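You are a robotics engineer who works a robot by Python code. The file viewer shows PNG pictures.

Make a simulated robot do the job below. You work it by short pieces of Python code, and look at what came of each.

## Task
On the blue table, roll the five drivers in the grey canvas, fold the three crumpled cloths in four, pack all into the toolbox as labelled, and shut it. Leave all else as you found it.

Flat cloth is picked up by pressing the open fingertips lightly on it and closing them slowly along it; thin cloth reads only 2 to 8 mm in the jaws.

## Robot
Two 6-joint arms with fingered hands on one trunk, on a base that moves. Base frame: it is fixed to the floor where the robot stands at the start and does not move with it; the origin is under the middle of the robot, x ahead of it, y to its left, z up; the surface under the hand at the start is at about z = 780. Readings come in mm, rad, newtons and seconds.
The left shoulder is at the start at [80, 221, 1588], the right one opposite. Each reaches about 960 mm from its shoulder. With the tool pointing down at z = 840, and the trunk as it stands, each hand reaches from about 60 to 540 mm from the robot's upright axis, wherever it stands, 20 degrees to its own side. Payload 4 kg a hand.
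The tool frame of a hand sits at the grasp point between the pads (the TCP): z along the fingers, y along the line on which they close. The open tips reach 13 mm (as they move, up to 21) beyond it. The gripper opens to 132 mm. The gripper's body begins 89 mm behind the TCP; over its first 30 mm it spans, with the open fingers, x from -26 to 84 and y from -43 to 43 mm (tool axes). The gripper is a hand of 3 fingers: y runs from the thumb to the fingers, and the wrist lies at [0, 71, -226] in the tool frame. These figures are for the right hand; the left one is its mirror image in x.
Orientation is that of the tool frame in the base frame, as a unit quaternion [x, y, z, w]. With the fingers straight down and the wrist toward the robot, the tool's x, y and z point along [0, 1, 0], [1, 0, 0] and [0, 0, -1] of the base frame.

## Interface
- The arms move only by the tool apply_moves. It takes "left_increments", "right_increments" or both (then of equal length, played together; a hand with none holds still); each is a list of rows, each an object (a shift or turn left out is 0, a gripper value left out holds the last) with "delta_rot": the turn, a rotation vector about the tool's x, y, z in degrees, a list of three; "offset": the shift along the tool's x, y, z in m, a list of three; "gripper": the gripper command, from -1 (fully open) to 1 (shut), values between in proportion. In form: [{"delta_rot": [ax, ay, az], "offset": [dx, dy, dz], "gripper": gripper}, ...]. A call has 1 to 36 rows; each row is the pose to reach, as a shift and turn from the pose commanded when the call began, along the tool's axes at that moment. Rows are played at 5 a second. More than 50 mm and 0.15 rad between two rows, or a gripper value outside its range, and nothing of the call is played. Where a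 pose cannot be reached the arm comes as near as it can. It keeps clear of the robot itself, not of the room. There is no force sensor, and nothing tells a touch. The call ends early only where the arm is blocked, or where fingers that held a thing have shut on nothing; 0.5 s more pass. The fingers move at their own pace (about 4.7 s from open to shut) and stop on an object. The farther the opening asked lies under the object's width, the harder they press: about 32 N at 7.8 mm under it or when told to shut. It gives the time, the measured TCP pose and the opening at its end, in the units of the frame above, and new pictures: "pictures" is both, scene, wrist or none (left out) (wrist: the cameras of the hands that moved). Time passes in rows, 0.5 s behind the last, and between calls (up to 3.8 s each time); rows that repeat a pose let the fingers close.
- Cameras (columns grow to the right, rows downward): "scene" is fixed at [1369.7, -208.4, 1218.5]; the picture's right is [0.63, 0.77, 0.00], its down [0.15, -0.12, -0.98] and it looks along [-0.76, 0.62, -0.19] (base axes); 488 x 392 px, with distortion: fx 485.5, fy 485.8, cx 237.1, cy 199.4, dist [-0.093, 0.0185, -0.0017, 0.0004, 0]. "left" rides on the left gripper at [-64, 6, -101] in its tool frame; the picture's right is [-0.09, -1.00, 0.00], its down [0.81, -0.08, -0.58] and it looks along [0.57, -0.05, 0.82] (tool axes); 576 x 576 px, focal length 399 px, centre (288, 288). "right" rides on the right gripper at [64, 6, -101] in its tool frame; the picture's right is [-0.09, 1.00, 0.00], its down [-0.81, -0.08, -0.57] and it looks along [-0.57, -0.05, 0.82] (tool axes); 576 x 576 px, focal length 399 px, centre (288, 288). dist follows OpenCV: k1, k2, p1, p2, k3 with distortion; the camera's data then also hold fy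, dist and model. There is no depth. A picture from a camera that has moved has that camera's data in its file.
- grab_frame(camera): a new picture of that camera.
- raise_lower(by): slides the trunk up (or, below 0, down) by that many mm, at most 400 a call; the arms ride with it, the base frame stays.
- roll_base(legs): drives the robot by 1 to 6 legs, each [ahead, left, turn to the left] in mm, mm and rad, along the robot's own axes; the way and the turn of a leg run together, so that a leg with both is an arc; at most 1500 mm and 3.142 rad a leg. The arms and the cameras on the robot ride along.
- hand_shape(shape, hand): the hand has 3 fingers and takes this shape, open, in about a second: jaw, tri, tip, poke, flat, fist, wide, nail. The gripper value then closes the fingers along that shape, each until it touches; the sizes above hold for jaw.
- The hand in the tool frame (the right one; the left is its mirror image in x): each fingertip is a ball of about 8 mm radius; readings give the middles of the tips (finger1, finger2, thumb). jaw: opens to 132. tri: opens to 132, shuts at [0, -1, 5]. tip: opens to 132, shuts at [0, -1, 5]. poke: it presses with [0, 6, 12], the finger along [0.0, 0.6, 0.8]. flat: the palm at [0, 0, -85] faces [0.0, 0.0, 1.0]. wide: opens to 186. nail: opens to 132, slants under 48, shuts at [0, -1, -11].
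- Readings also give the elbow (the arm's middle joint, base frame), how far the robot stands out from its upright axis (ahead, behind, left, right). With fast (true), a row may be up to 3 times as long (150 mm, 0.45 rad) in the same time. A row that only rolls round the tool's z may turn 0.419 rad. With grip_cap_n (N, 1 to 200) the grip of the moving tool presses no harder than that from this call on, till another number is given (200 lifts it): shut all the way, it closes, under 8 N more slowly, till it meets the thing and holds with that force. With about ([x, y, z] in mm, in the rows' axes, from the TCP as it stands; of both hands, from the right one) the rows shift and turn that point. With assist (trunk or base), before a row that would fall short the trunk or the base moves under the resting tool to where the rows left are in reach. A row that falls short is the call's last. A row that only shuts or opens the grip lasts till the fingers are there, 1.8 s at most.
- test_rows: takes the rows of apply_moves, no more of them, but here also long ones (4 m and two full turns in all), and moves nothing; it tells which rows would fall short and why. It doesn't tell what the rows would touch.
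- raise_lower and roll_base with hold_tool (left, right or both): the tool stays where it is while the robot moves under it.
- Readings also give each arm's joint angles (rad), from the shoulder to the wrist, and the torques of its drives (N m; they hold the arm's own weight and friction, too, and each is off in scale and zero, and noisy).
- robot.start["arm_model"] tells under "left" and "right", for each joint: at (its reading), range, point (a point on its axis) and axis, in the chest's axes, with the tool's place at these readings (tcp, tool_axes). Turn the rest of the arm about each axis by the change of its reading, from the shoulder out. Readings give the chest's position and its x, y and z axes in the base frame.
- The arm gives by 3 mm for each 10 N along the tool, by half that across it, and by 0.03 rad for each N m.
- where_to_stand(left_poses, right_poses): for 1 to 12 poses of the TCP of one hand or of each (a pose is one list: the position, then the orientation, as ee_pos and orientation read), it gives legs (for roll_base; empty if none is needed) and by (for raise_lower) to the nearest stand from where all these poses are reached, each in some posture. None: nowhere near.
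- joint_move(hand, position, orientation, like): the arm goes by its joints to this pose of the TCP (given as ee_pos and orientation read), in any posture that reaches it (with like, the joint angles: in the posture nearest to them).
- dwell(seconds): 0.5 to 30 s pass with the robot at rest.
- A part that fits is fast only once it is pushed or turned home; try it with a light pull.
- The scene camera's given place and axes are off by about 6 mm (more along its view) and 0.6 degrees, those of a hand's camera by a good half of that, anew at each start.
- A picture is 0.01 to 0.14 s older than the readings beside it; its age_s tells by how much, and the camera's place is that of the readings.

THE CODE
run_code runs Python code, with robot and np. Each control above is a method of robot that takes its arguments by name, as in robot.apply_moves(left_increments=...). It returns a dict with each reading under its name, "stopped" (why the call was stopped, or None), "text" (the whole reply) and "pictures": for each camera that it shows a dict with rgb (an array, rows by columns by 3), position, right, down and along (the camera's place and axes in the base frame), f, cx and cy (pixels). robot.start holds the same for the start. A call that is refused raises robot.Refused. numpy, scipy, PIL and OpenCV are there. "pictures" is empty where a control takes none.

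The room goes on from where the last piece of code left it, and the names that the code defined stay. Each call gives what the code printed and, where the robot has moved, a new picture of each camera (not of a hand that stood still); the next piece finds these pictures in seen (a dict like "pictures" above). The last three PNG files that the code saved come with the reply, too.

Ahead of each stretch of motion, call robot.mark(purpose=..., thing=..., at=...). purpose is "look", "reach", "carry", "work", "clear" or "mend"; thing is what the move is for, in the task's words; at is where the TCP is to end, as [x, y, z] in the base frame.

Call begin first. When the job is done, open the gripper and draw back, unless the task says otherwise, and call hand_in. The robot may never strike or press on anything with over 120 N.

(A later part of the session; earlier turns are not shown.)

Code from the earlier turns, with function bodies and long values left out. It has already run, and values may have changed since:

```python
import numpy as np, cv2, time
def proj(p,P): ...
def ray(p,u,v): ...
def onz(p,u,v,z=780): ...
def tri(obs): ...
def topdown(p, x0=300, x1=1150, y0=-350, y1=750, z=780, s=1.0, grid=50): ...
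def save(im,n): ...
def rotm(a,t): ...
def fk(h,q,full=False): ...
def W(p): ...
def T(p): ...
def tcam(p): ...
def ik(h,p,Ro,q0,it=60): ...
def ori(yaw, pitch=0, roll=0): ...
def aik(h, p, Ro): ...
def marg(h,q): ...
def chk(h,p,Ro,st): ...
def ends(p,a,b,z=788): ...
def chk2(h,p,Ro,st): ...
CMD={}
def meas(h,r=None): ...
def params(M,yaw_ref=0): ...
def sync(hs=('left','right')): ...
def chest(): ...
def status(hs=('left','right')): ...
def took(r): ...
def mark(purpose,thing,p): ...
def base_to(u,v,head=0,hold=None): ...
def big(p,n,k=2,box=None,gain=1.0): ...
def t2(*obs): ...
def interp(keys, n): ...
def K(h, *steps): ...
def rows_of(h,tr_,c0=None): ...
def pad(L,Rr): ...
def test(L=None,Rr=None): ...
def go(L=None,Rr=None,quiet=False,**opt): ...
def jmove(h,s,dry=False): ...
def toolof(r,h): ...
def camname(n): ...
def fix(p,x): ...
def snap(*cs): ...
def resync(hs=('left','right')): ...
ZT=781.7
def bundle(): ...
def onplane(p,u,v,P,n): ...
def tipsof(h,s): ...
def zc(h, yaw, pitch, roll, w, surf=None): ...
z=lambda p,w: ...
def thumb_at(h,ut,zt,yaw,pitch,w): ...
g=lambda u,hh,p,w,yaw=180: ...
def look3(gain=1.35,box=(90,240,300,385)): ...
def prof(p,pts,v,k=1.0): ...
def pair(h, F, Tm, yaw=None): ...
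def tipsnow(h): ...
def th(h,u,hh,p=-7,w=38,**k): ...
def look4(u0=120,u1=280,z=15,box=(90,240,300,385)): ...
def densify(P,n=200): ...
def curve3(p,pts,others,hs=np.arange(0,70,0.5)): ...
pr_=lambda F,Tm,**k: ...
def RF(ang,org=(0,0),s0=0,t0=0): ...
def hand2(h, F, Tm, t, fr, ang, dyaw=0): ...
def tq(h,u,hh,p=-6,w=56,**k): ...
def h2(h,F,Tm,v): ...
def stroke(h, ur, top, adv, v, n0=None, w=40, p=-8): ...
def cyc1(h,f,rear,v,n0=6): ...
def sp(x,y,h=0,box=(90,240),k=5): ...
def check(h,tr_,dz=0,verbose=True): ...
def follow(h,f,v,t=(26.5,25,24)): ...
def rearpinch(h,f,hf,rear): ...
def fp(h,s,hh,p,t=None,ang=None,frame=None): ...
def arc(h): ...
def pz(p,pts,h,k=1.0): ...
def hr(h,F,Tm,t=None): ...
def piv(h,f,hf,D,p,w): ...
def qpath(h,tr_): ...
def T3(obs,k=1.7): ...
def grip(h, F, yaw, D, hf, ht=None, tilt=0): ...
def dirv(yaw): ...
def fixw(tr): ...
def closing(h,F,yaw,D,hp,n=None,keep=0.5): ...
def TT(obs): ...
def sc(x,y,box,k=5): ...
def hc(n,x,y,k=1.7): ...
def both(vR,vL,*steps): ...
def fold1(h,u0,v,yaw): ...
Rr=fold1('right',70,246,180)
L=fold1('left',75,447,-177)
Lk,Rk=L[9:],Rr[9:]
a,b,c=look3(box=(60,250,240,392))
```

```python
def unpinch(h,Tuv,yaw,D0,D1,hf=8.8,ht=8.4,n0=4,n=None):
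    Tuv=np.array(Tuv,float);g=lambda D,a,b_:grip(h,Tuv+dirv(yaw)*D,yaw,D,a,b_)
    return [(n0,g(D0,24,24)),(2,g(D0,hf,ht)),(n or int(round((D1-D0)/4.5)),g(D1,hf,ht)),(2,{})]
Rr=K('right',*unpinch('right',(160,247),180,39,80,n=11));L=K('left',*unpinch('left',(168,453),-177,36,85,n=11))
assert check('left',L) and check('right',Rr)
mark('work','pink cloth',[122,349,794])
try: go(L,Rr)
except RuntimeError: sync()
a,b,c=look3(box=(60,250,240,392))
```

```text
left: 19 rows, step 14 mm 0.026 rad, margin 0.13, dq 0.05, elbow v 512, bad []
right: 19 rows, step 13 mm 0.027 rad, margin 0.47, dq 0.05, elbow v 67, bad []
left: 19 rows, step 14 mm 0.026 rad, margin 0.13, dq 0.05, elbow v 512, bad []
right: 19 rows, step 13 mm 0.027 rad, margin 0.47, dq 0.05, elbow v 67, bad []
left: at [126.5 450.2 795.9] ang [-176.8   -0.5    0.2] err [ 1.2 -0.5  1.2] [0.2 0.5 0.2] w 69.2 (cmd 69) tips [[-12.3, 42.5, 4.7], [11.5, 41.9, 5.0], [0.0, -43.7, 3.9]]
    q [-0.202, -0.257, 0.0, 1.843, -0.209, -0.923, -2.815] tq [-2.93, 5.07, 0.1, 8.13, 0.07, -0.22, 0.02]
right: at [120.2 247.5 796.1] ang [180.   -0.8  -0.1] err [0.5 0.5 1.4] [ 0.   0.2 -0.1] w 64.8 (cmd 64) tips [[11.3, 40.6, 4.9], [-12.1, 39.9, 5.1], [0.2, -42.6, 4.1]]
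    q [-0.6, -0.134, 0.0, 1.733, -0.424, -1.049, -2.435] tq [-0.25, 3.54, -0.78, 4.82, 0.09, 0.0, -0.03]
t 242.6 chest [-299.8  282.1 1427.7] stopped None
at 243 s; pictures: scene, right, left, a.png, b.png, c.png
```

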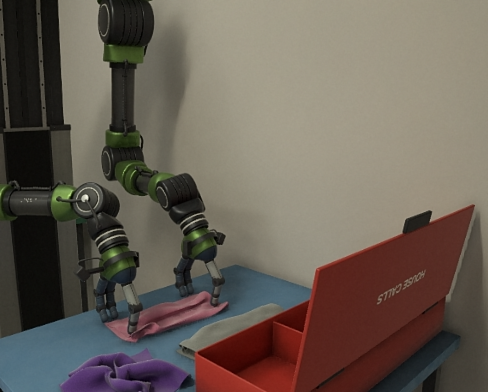

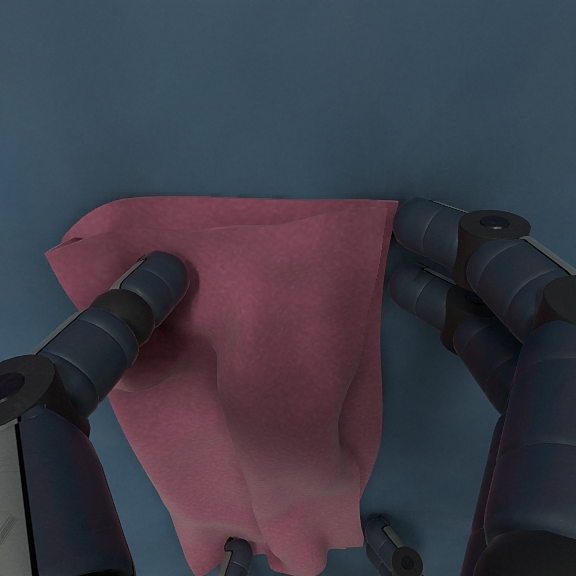

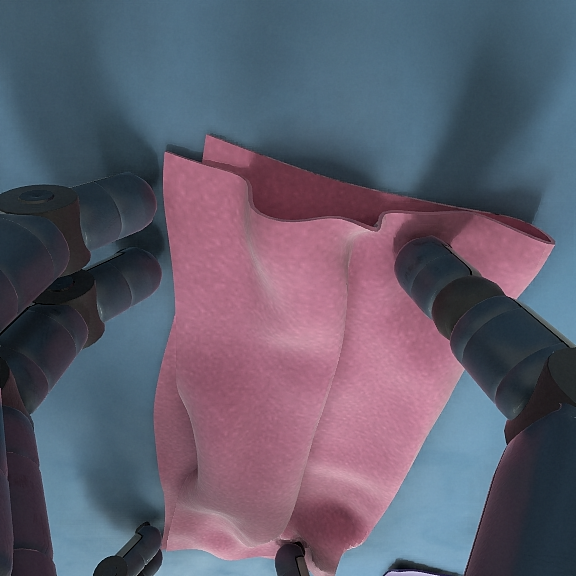

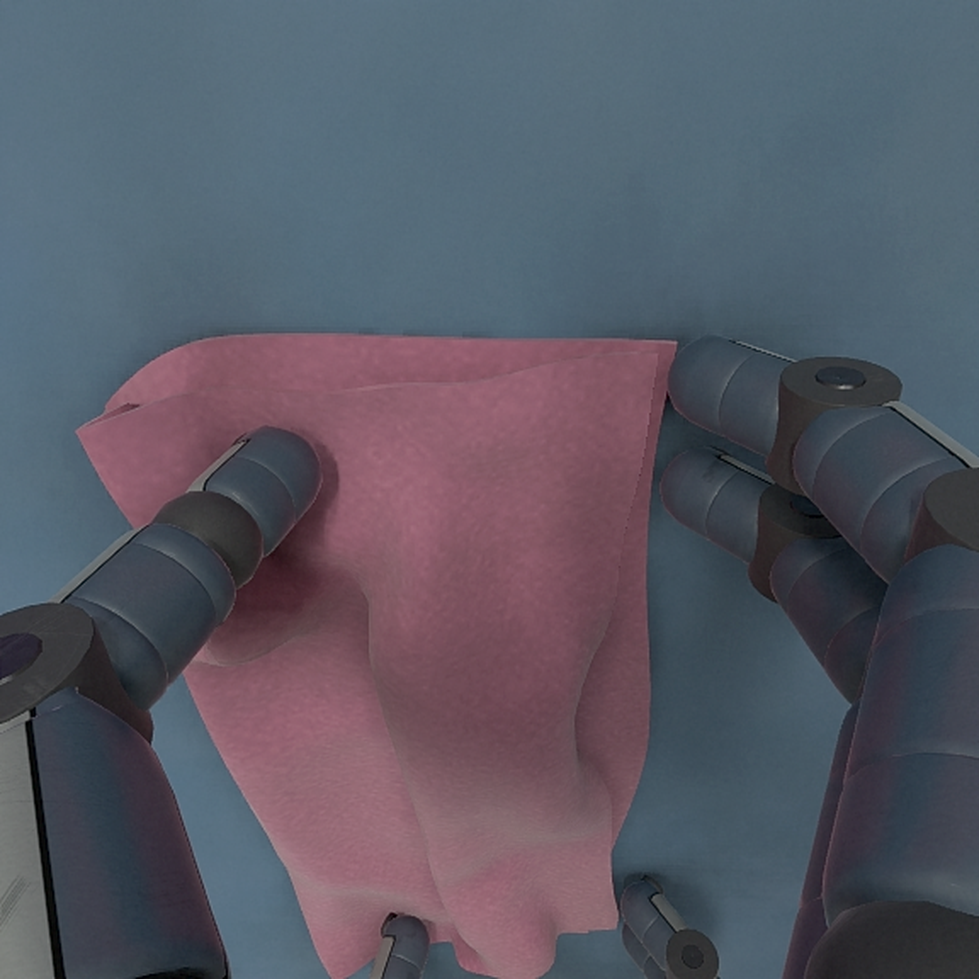

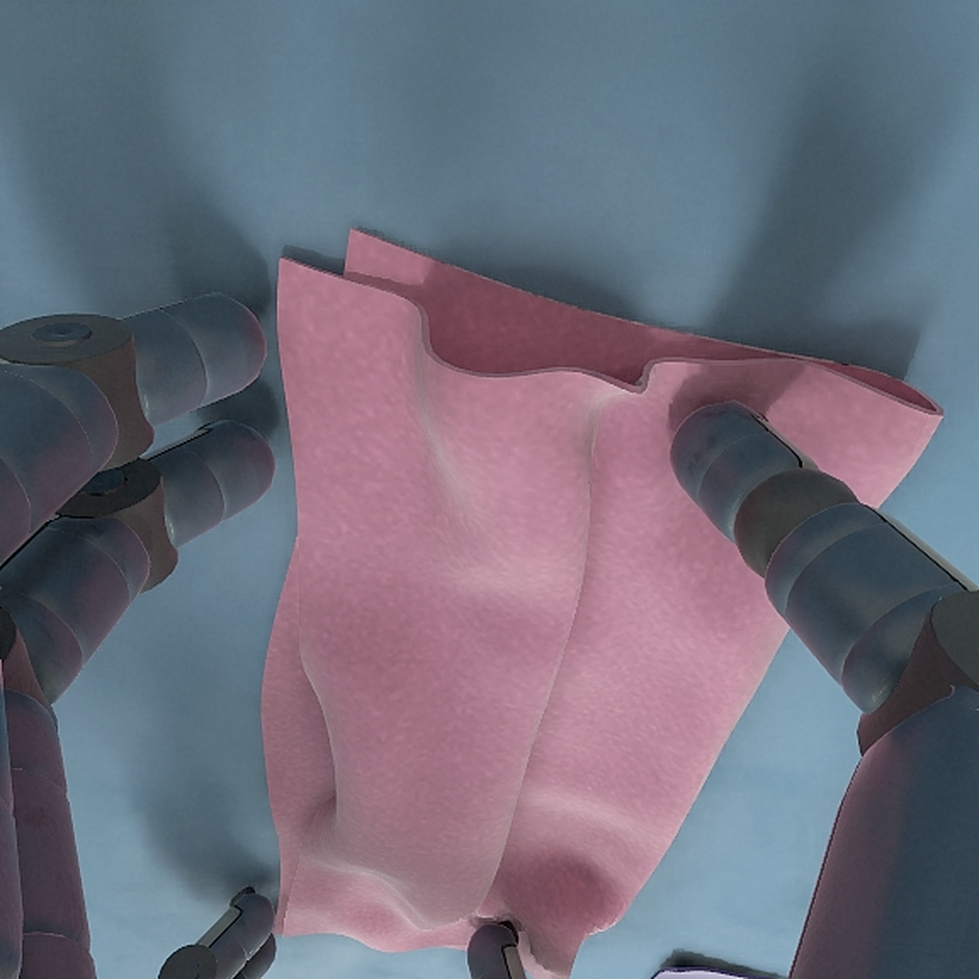

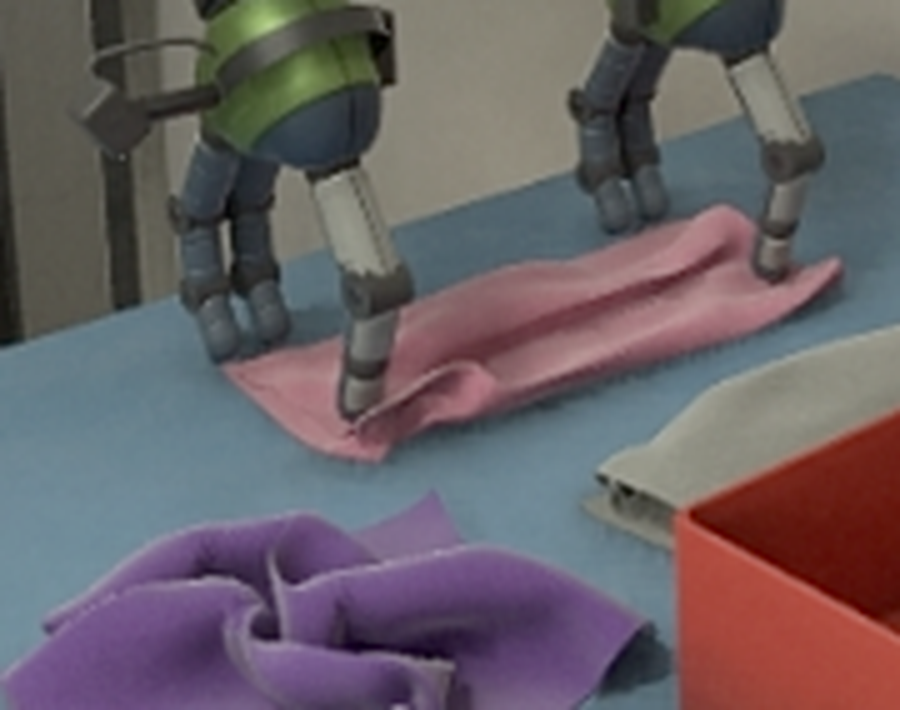

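```python
def midpinch(h,C,yaw,D=66,hp=7.3,n0=9):
    F=np.array(C,float)+dirv(yaw)*D/2
    return [(n0,grip(h,F,yaw,D,30)),(3,grip(h,F,yaw,D,hp,hp-0.4)),(1,{})]+closing(h,F,yaw,D,hp)
L=fixw(K('left',(2,dict(dz=24,yaw=-170)),*midpinch('left',(157,351.5),-91.5,n0=12)))
Rr=K('right',(2,dict(dz=26)),(8,dict(p=[250,75,885],yaw=172,pitch=0,w=48)))
test(L,Rr)
```

```text
left: 30 rows, step 14 mm 0.155 rad, margin 0.09, dq 0.17, elbow v 514, bad []
right: 30 rows, step 39 mm 0.025 rad, margin 0.07, dq 0.10, elbow v 66, bad []
every row is in reach
left fingertips at the last pose, as now bent (base frame): [[548.0, 231.0, 790.0], [572.0, 233.0, 790.0], [553.0, 317.0, 787.0]]
right fingertips at the last pose, as now bent (base frame): [[639.0, -1.0, 880.0], [640.0, 23.0, 880.0], [720.0, 8.0, 881.0]]
at 243 s; pictures: scene
```

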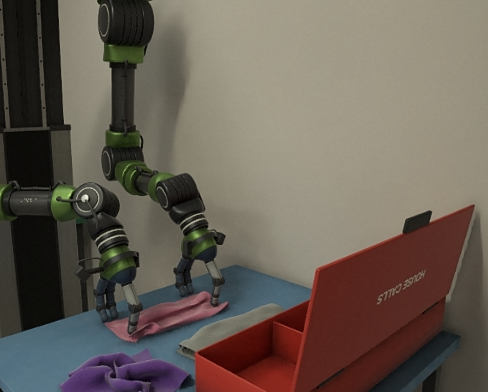

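```python
L=fixw(K('left',(2,dict(dz=24,yaw=-168)),*midpinch('left',(157,351.5),-91.5,n0=13)))
assert check('left',L) and check('right',Rr)
mark('work','pink cloth',[157,351,793])
try: go(L,Rr)
except RuntimeError: sync()
a,b,c=look3(box=(40,250,240,392))
```

```text
left: 31 rows, step 14 mm 0.137 rad, margin 0.09, dq 0.15, elbow v 514, bad []
right: 10 rows, step 39 mm 0.025 rad, margin 0.07, dq 0.10, elbow v 66, bad []
left: 31 rows, step 14 mm 0.137 rad, margin 0.09, dq 0.15, elbow v 514, bad []
right: 31 rows, step 39 mm 0.025 rad, margin 0.07, dq 0.10, elbow v 66, bad []
left: at [157.2 350.3 793.4] ang [-91.8  -0.2  -2.5] err [ 0.2 -1.   0.1] [-0.3 -0.1 -0. ] w 13.6 (cmd 0) tips [[-12.5, 9.9, 3.5], [11.2, 8.8, 2.6], [-0.3, -8.1, 0.4]]
    q [-0.517, 0.138, 0.0, 1.429, -0.597, -1.857, -1.173] tq [-2.38, 15.76, 0.33, 7.9, -0.43, -0.13, 0.06]
right: at [249.6  74.9 885.3] ang [172.1   0.    0.2] err [-0.4 -0.1  0.3] [0.1 0.  0.2] w 49.0 (cmd 48) tips [[12.0, 31.6, 4.8], [-12.4, 32.0, 5.2], [0.4, -32.3, 4.8]]
    q [-0.059, 0.059, 0.0, 1.787, -0.138, -1.159, -2.934] tq [0.56, 8.4, -0.37, 6.1, -0.03, 0.3, -0.09]
t 249.5 chest [-298.4  281.2 1427.7] stopped None
at 250 s; pictures: scene, right, left, a.png, b.png, c.png
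```

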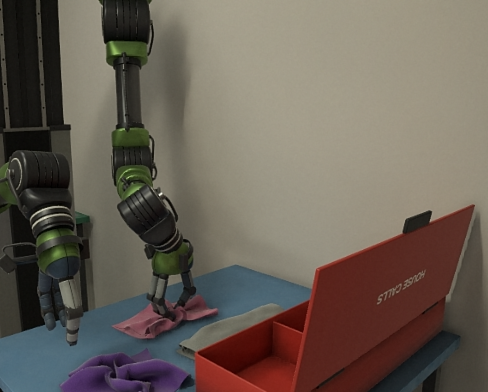

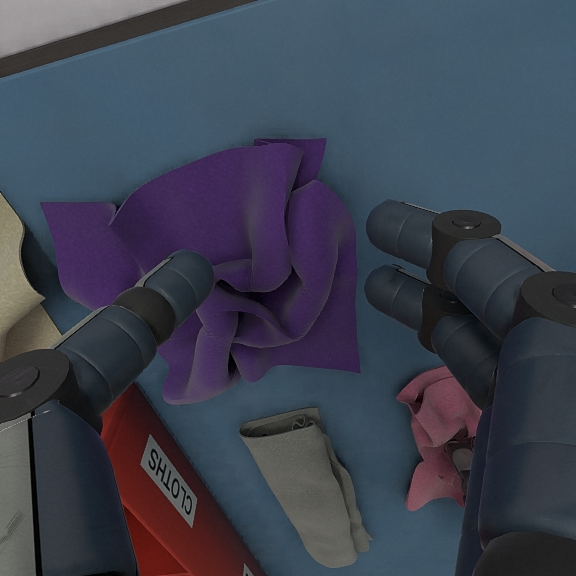

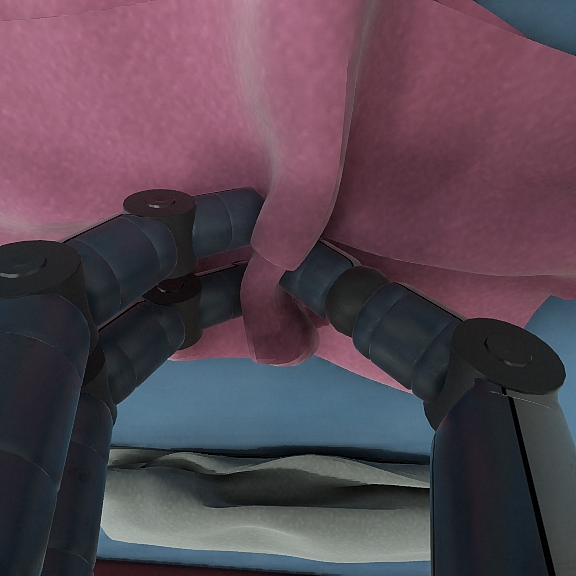

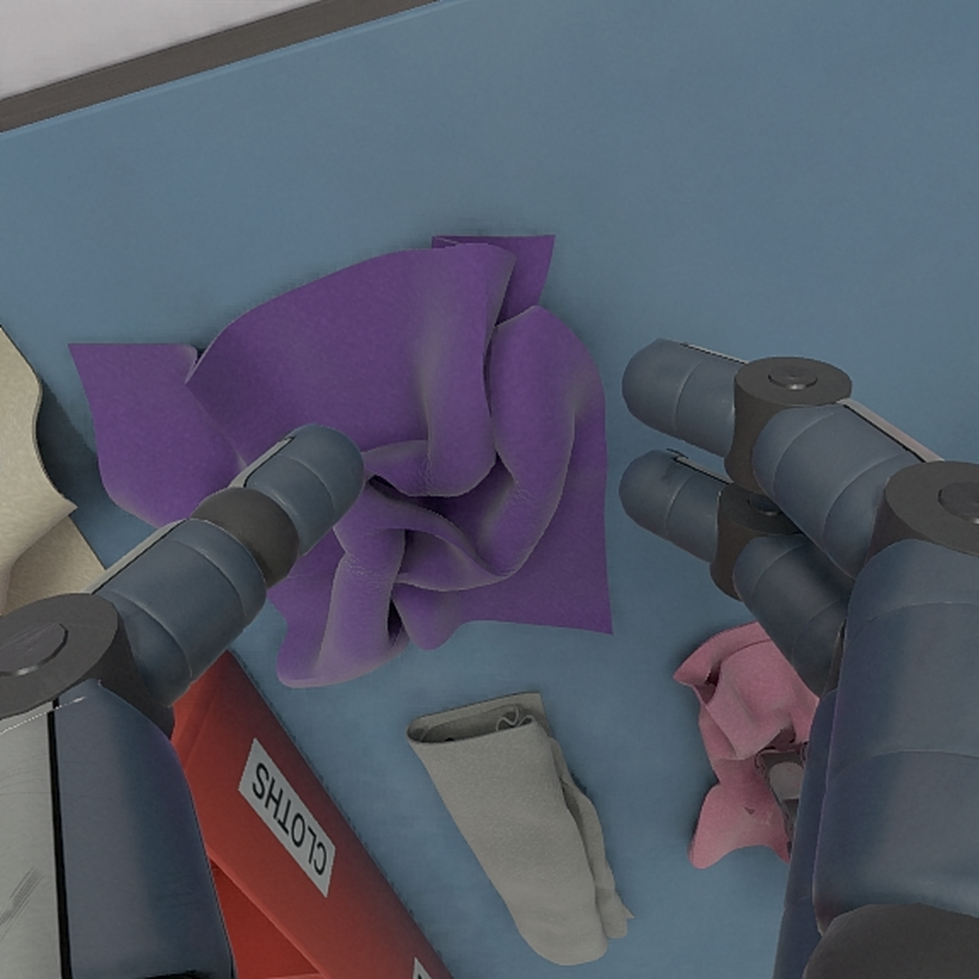

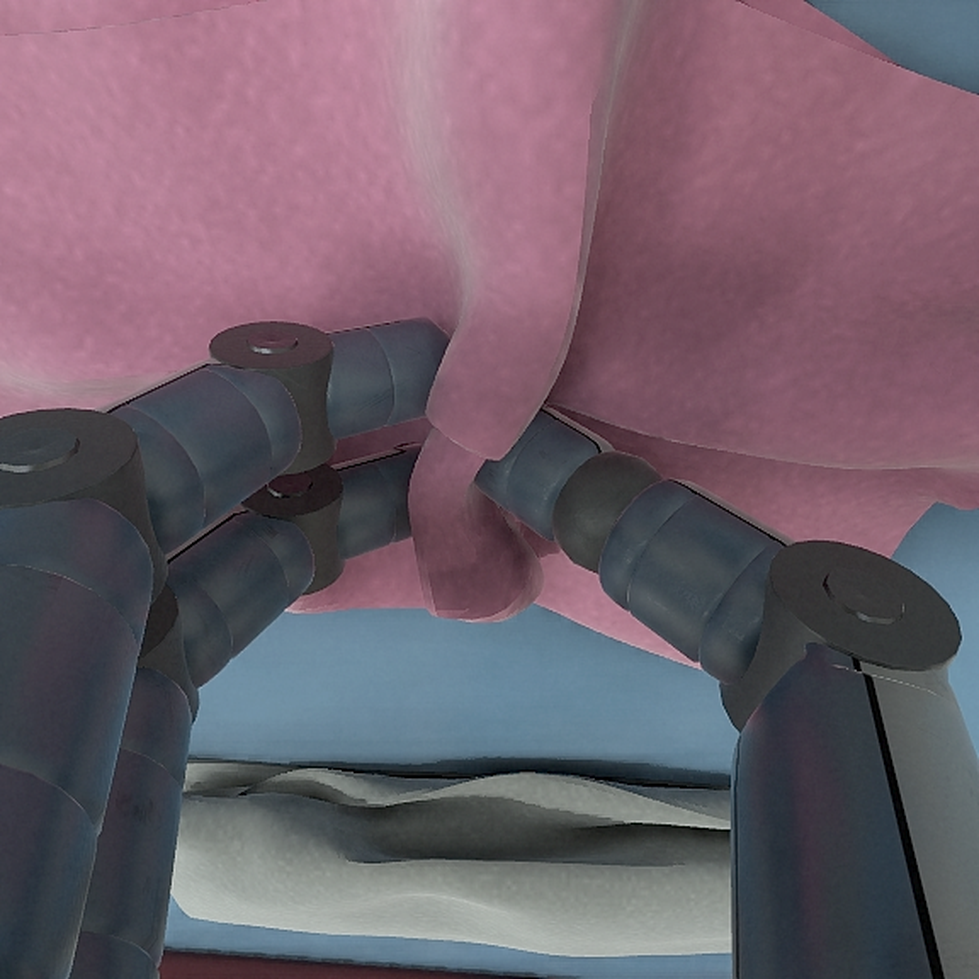

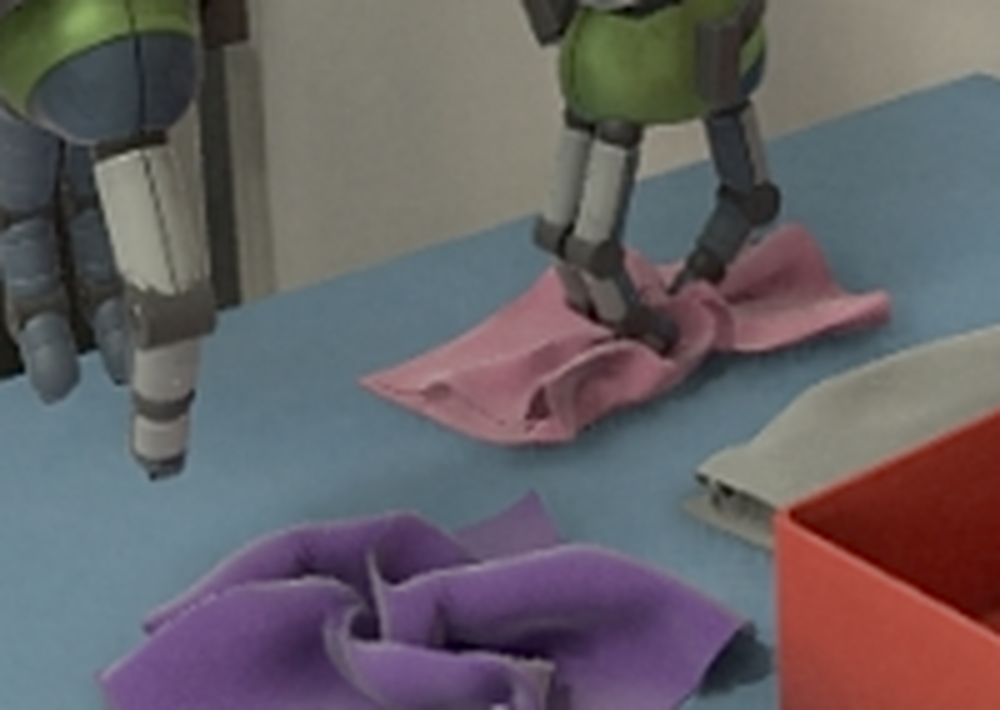

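```python
L=K('left',(5,dict(p=[157,395,915],roll=0,pitch=0)))
assert check('left',L)
mark('work','pink cloth',[157,395,915])
try: go(L,None)
except RuntimeError: sync()
a,b,c=look3(box=(90,220,260,360))
```

```text
left: 5 rows, step 33 mm 0.011 rad, margin -0.09, dq 0.10, elbow v 466, bad [(2, 4, -2.02), (3, 4, -2.07), (4, 4, -2.09)]
left: 5 rows, step 33 mm 0.011 rad, margin -0.09, dq 0.10, elbow v 466, bad [(2, 4, -2.02), (3, 4, -2.07), (4, 4, -2.09)]
left: at [157.2 378.5 867.5] ang [-91.7   0.   -1. ] err [  0.2 -16.5 -47.5] [-0.2  0.  -1. ] w 12.9 (cmd 0) tips [[-12.5, 9.9, 3.5], [11.2, 8.8, 2.6], [-0.3, -8.1, 0.4]]
    q [-0.471, 0.106, 0.0, 1.681, -0.682, -2.012, -1.356] tq [-3.04, 16.37, 0.39, 9.15, -0.56, -0.27, 0.09]
t 250.6 chest [-298.2  281.5 1427.7] stopped None
at 251 s; pictures: scene, left, a.png, b.png, c.png
```

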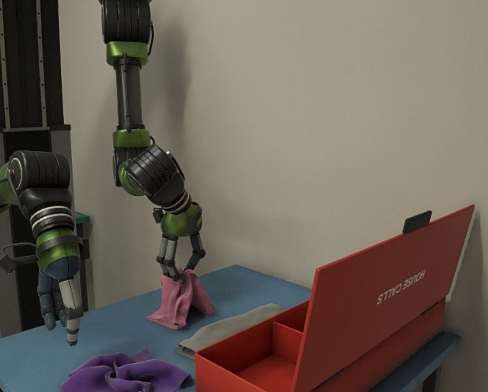

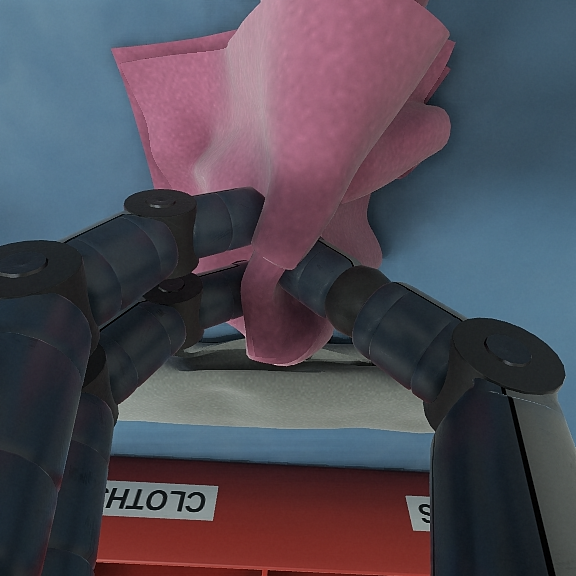

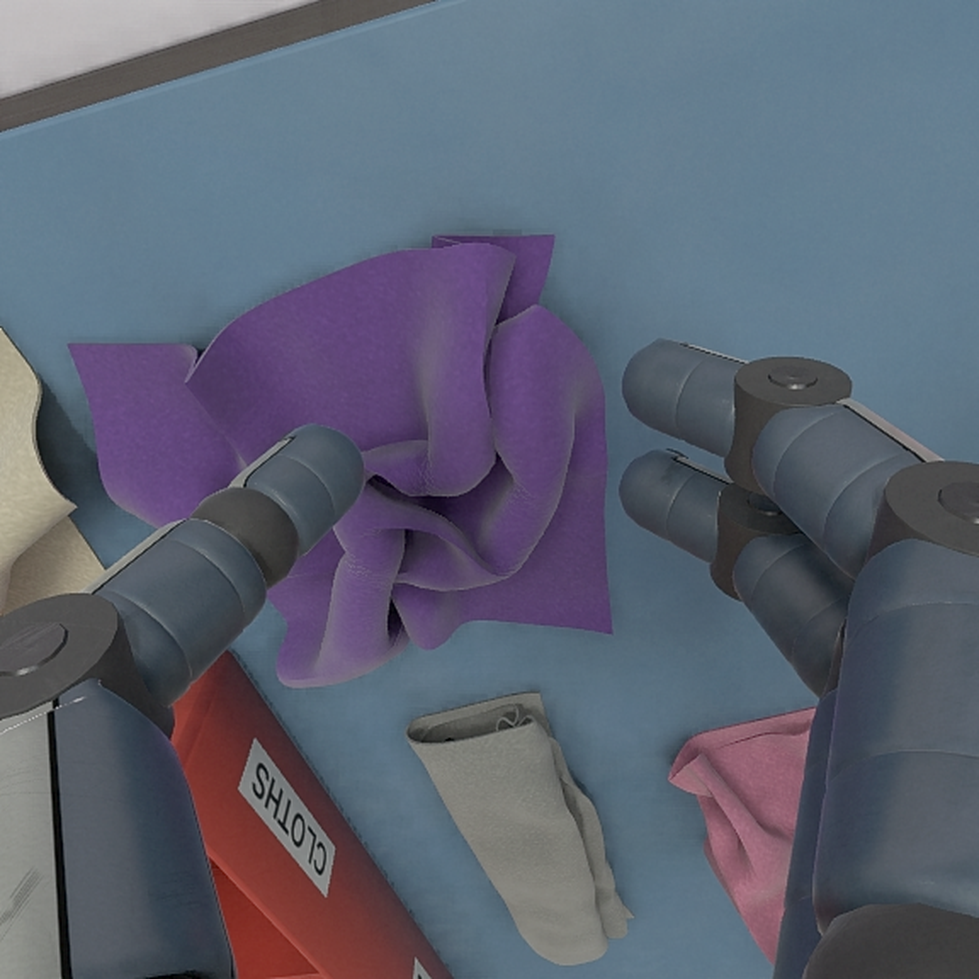

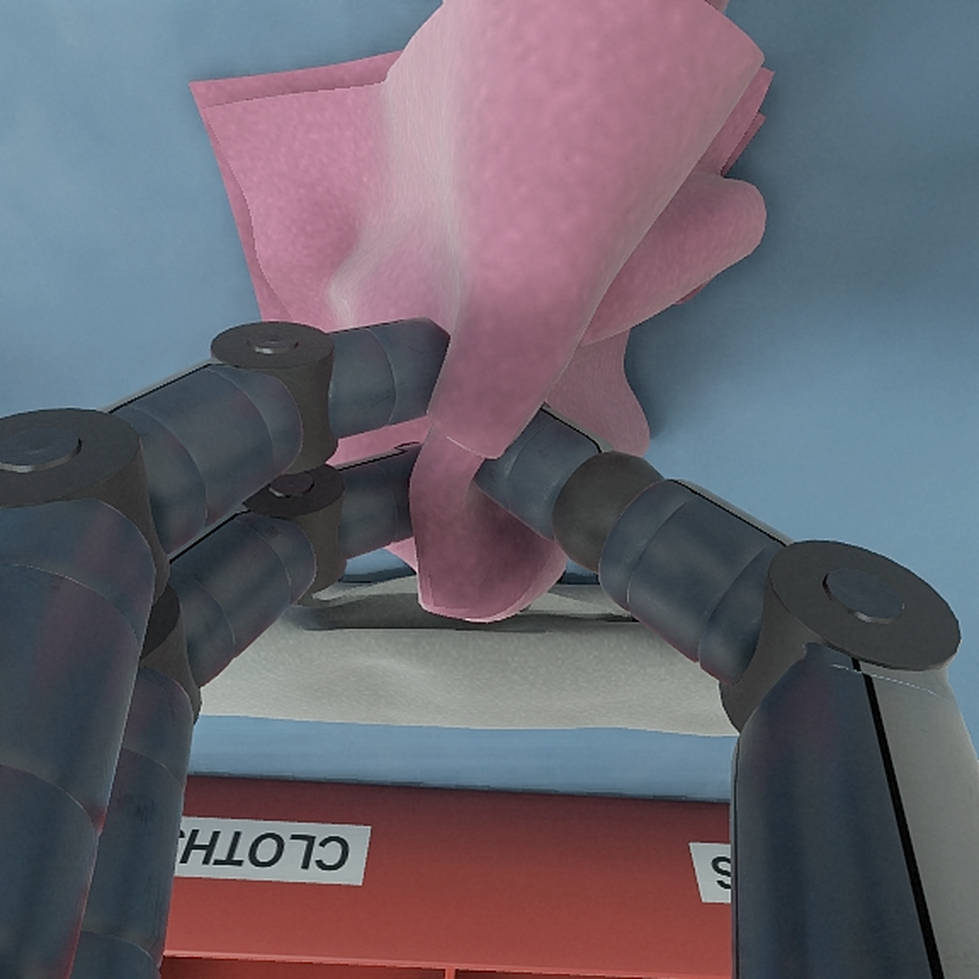

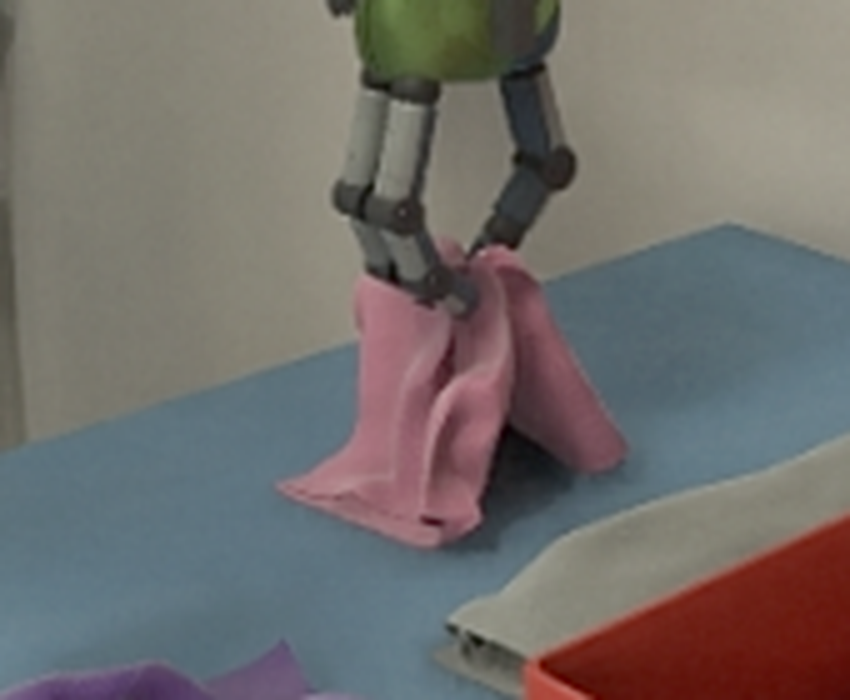

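```python
resync(['left'])
_check1=check
def check(h,tr_,dz=0,verbose=True):
    ok=_check1(h,tr_,dz,verbose)
    cp,cR=chest();m0=None
    for s in tr_:
        q=aik(h,(s[:3]-cp-[0,0,dz])@cR,cR.T@ori(*s[3:6]))
        if q is None or marg(h,q).min()<-0.005: print('OUT OF REACH');return False
    return ok
print(CMD['left'])
L=K('left',(4,dict(p=[160,440,915],roll=-20,pitch=0)))
print(check('left',L));print(np.round(qpath('left',L),2))
```

```text
[157.2 378.5 867.5 -91.5   0.   -0.    0. ]
left: 4 rows, step 24 mm 0.109 rad, margin 0.01, dq 0.11, elbow v 494, bad []
True
[[-0.4  0.1  1.7 -0.6 -2.  -1.4]
 [-0.3  0.1  1.8 -0.5 -2.  -1.5]
 [-0.2  0.1  1.9 -0.4 -2.  -1.6]
 [-0.1  0.   1.9 -0.4 -2.  -1.6]]
at 251 s; pictures: none, as the robot has not moved
```

```python
for u in (160,200):
  for yaw in (-92,-105,-120):
    for p in (0,8):
      print(u,yaw,p,[np.round(qpath('left',np.array([[u,v,915,yaw,p,r,0]]))[0][4],2) for v,r in((400,0),(440,0),(440,-20),(480,-20),(480,-35))])
```

```text
160 -92 0 [np.float64(-2.08), np.float64(-2.03), np.float64(-1.96), np.float64(-1.93), np.float64(-1.9)]
160 -92 8 [np.float64(-2.0), np.float64(-1.94), np.float64(-1.86), np.float64(-1.82), np.float64(-1.79)]
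160 -105 0 [np.float64(-1.95), np.float64(-1.89), np.float64(-1.82), np.float64(-1.79), np.float64(-1.76)]
160 -105 8 [np.float64(-1.87), np.float64(-1.8), np.float64(-1.71), np.float64(-1.67), np.float64(-1.64)]
160 -120 0 [np.float64(-1.79), np.float64(-1.74), np.float64(-1.65), np.float64(-1.62), np.float64(-1.6)]
160 -120 8 [np.float64(-1.7), np.float64(-1.63), np.float64(-1.53), np.float64(-1.49), np.float64(-1.47)]
200 -92 0 [np.float64(-2.04), np.float64(-1.99), np.float64(-1.94), np.float64(-1.91), np.float64(-1.88)]
200 -92 8 [np.float64(-1.96), np.float64(-1.91), np.float64(-1.84), np.float64(-1.81), np.float64(-1.78)]
200 -105 0 [np.float64(-1.91), np.float64(-1.86), np.float64(-1.8), np.float64(-1.77), np.float64(-1.74)]
200 -105 8 [np.float64(-1.82), np.float64(-1.77), np.float64(-1.7), np.float64(-1.66), np.float64(-1.64)]
200 -120 0 [np.float64(-1.75), np.float64(-1.7), np.float64(-1.64), np.float64(-1.61), np.float64(-1.59)]
200 -120 8 [np.float64(-1.66), np.float64(-1.6), np.float64(-1.52), np.float64(-1.49), np.float64(-1.47)]
at 251 s; pictures: none, as the robot has not moved
```

```python
L=K('left',(4,dict(p=[160,435,915],roll=-20,pitch=0,yaw=-96)))
assert check('left',L)
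mark('work','pink cloth',[160,435,915])
try: go(L,None)
except RuntimeError: sync()
a,b,c=look3(box=(110,220,280,360))
```

```text
left: 4 rows, step 23 mm 0.112 rad, margin 0.02, dq 0.10, elbow v 494, bad []
left: 4 rows, step 23 mm 0.112 rad, margin 0.02, dq 0.10, elbow v 494, bad []
left: at [160.5 436.1 914.3] ang [-96.3   0.  -20.9] err [ 0.5  1.1 -0.7] [-0.3  0.  -0.9] w 12.8 (cmd 0) tips [[-12.0, 9.8, 4.0], [11.2, 8.8, 2.6], [-0.4, -7.1, 0.4]]
    q [-0.14, 0.019, 0.0, 1.95, -0.361, -1.92, -1.66] tq [-2.39, 13.76, 0.27, 8.79, -0.22, -0.13, 0.08]
t 252.1 chest [-298.3  281.8 1427.7] stopped None
at 253 s; pictures: scene, left, a.png, b.png, c.png
```

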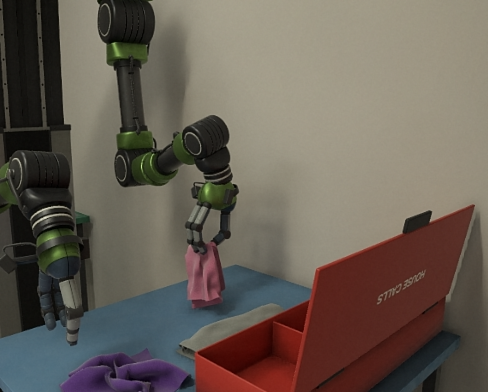

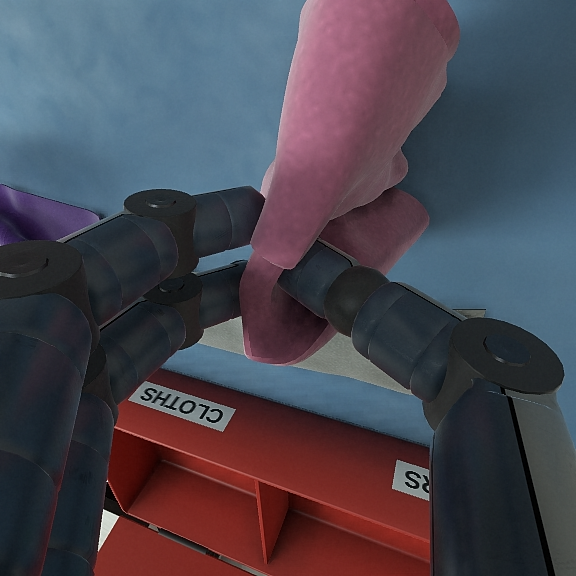

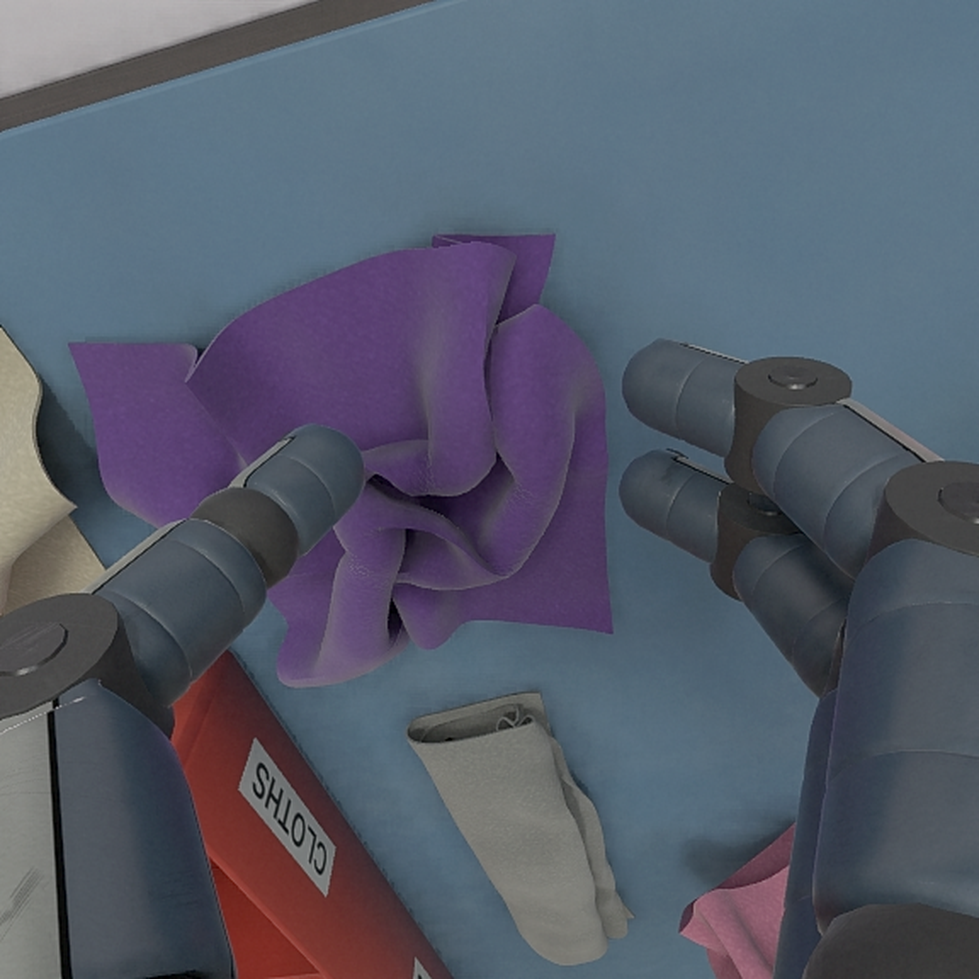

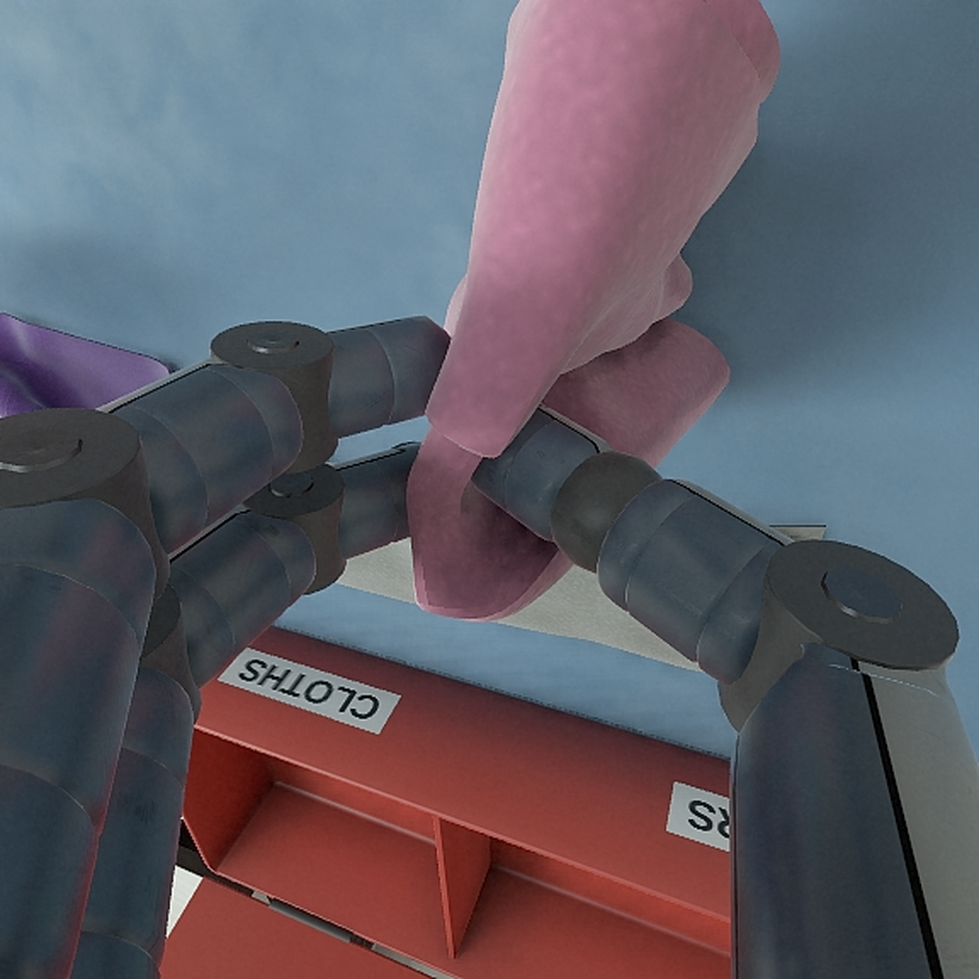

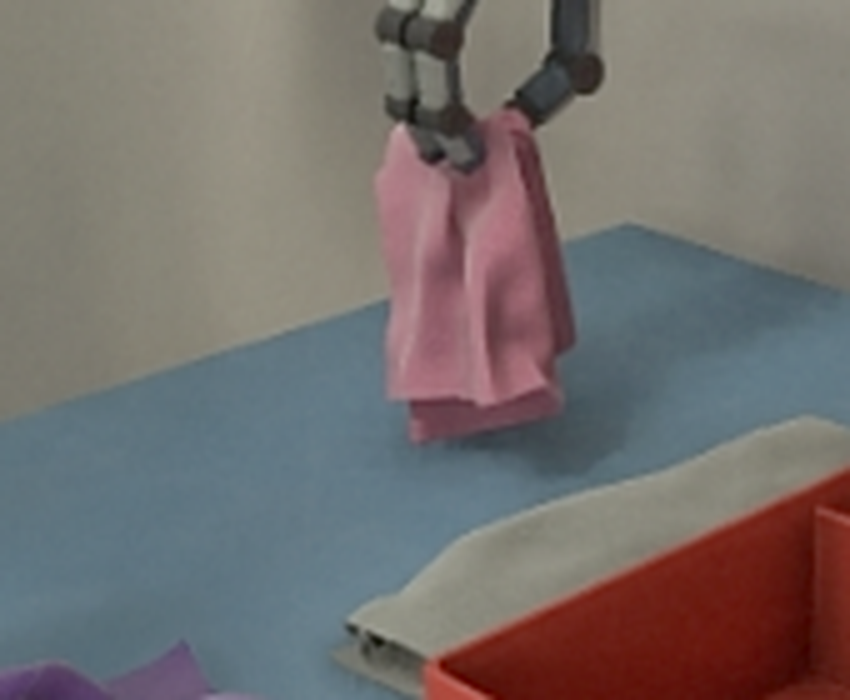

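```python
L=K('left',(2,dict(p=[160,448,890],roll=-26,yaw=-95)),(3,dict(p=[160,510,845],roll=-26,yaw=-93)),(3,dict(p=[160,562,803],roll=-20,yaw=-92)))
assert check('left',L)
mark('work','pink cloth',[160,562,803])
try: go(L,None)
except RuntimeError: sync()
a,b,c=look3(box=(130,220,300,360))
```

```text
left: 8 rows, step 28 mm 0.059 rad, margin 0.13, dq 0.06, elbow v 510, bad []
left: 8 rows, step 28 mm 0.059 rad, margin 0.13, dq 0.06, elbow v 510, bad []
left: at [160.9 561.2 800.1] ang [-92.2   0.  -21. ] err [ 0.9 -0.8 -2.9] [-0.2  0.  -1. ] w 12.6 (cmd 0) tips [[-11.5, 10.1, 3.7], [11.2, 8.8, 2.6], [-0.4, -7.1, 0.4]]
    q [0.192, 0.007, 0.0, 1.628, -0.319, -1.543, -1.803] tq [-2.5, 12.46, 0.16, 8.89, -0.35, 0.05, 0.06]
t 255.3 chest [-298.3  282.1 1427.7] stopped None
at 255 s; pictures: scene, left, a.png, b.png, c.png
```

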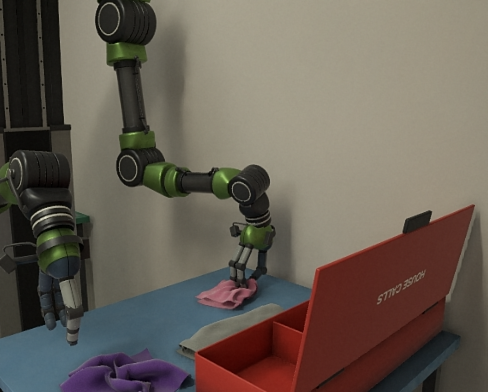

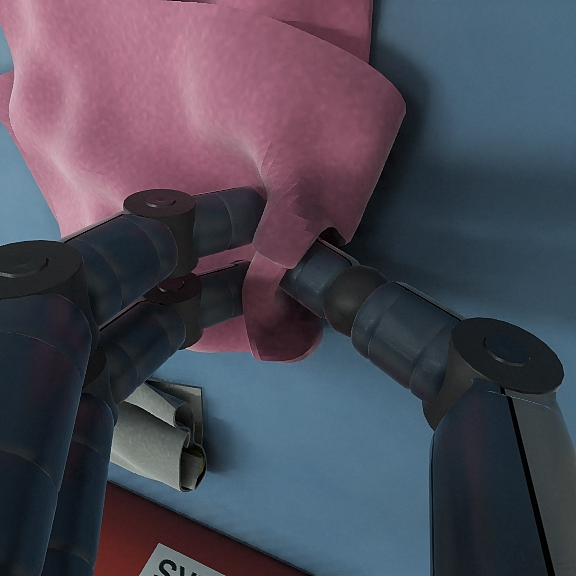

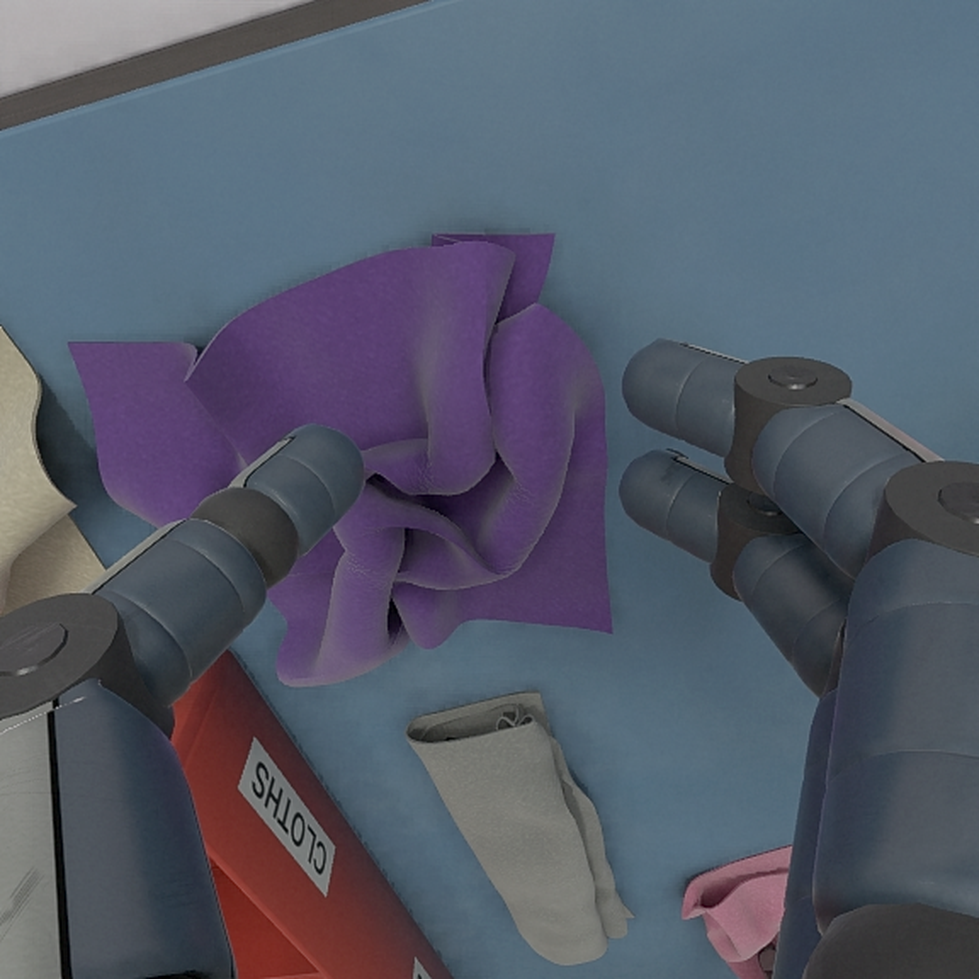

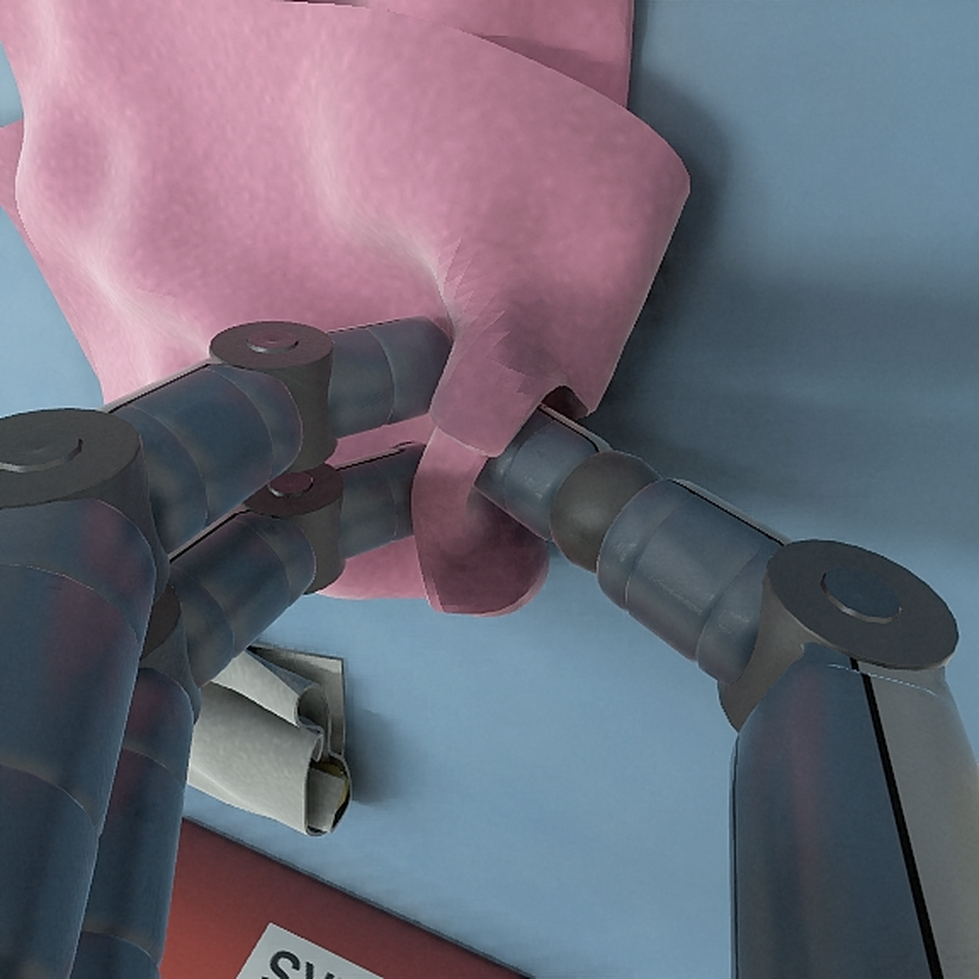

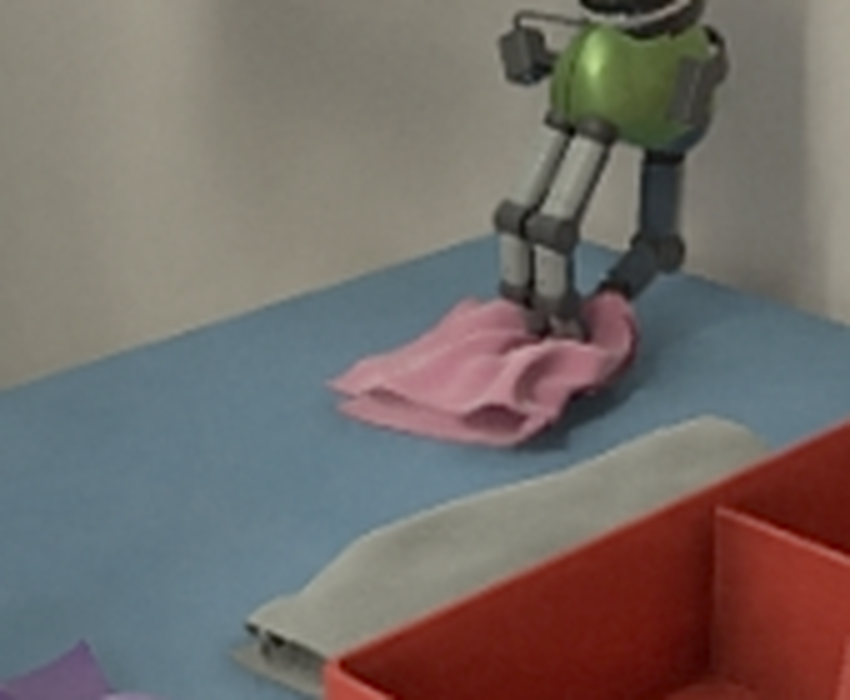

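```python
resync(['left'])
L=K('left',(5,dict(w=28,dv=6,dz=5,roll=-16)),(5,dict(p=[165,530,880],roll=0,w=48,yaw=-100)))
assert check('left',L)
mark('clear','pink cloth',[165,530,880])
try: go(L,None)
except RuntimeError: sync()
a,b,c=snap('right','left','scene')
big(b,'b.png',1.7,gain=1.1);big(c,'c.png',10,(180,262,270,322),gain=1.3)
save(topdown(b,50,230,440,620,z=ZT+8,s=4.5,grid=10),'a.png')
```

```text
left: 10 rows, step 23 mm 0.083 rad, margin 0.28, dq 0.08, elbow v 510, bad []
left: 10 rows, step 23 mm 0.083 rad, margin 0.28, dq 0.08, elbow v 510, bad []
left: at [164.7 531.  880. ] ang [-100.3    0.1   -1.1] err [-0.3  1.   0. ] [-0.3  0.1 -1.1] w 46.9 (cmd 48) tips [[-11.6, 32.1, 5.3], [12.8, 30.5, 5.4], [0.3, -32.3, 4.2]]
    q [-0.099, -0.014, 0.0, 1.857, -0.688, -1.726, -1.799] tq [-2.35, 13.44, 0.19, 9.23, -0.42, -0.09, 0.03]
t 257.7 chest [-298.4  281.6 1427.7] stopped None
at 258 s; pictures: scene, left, b.png, c.png, a.png
```

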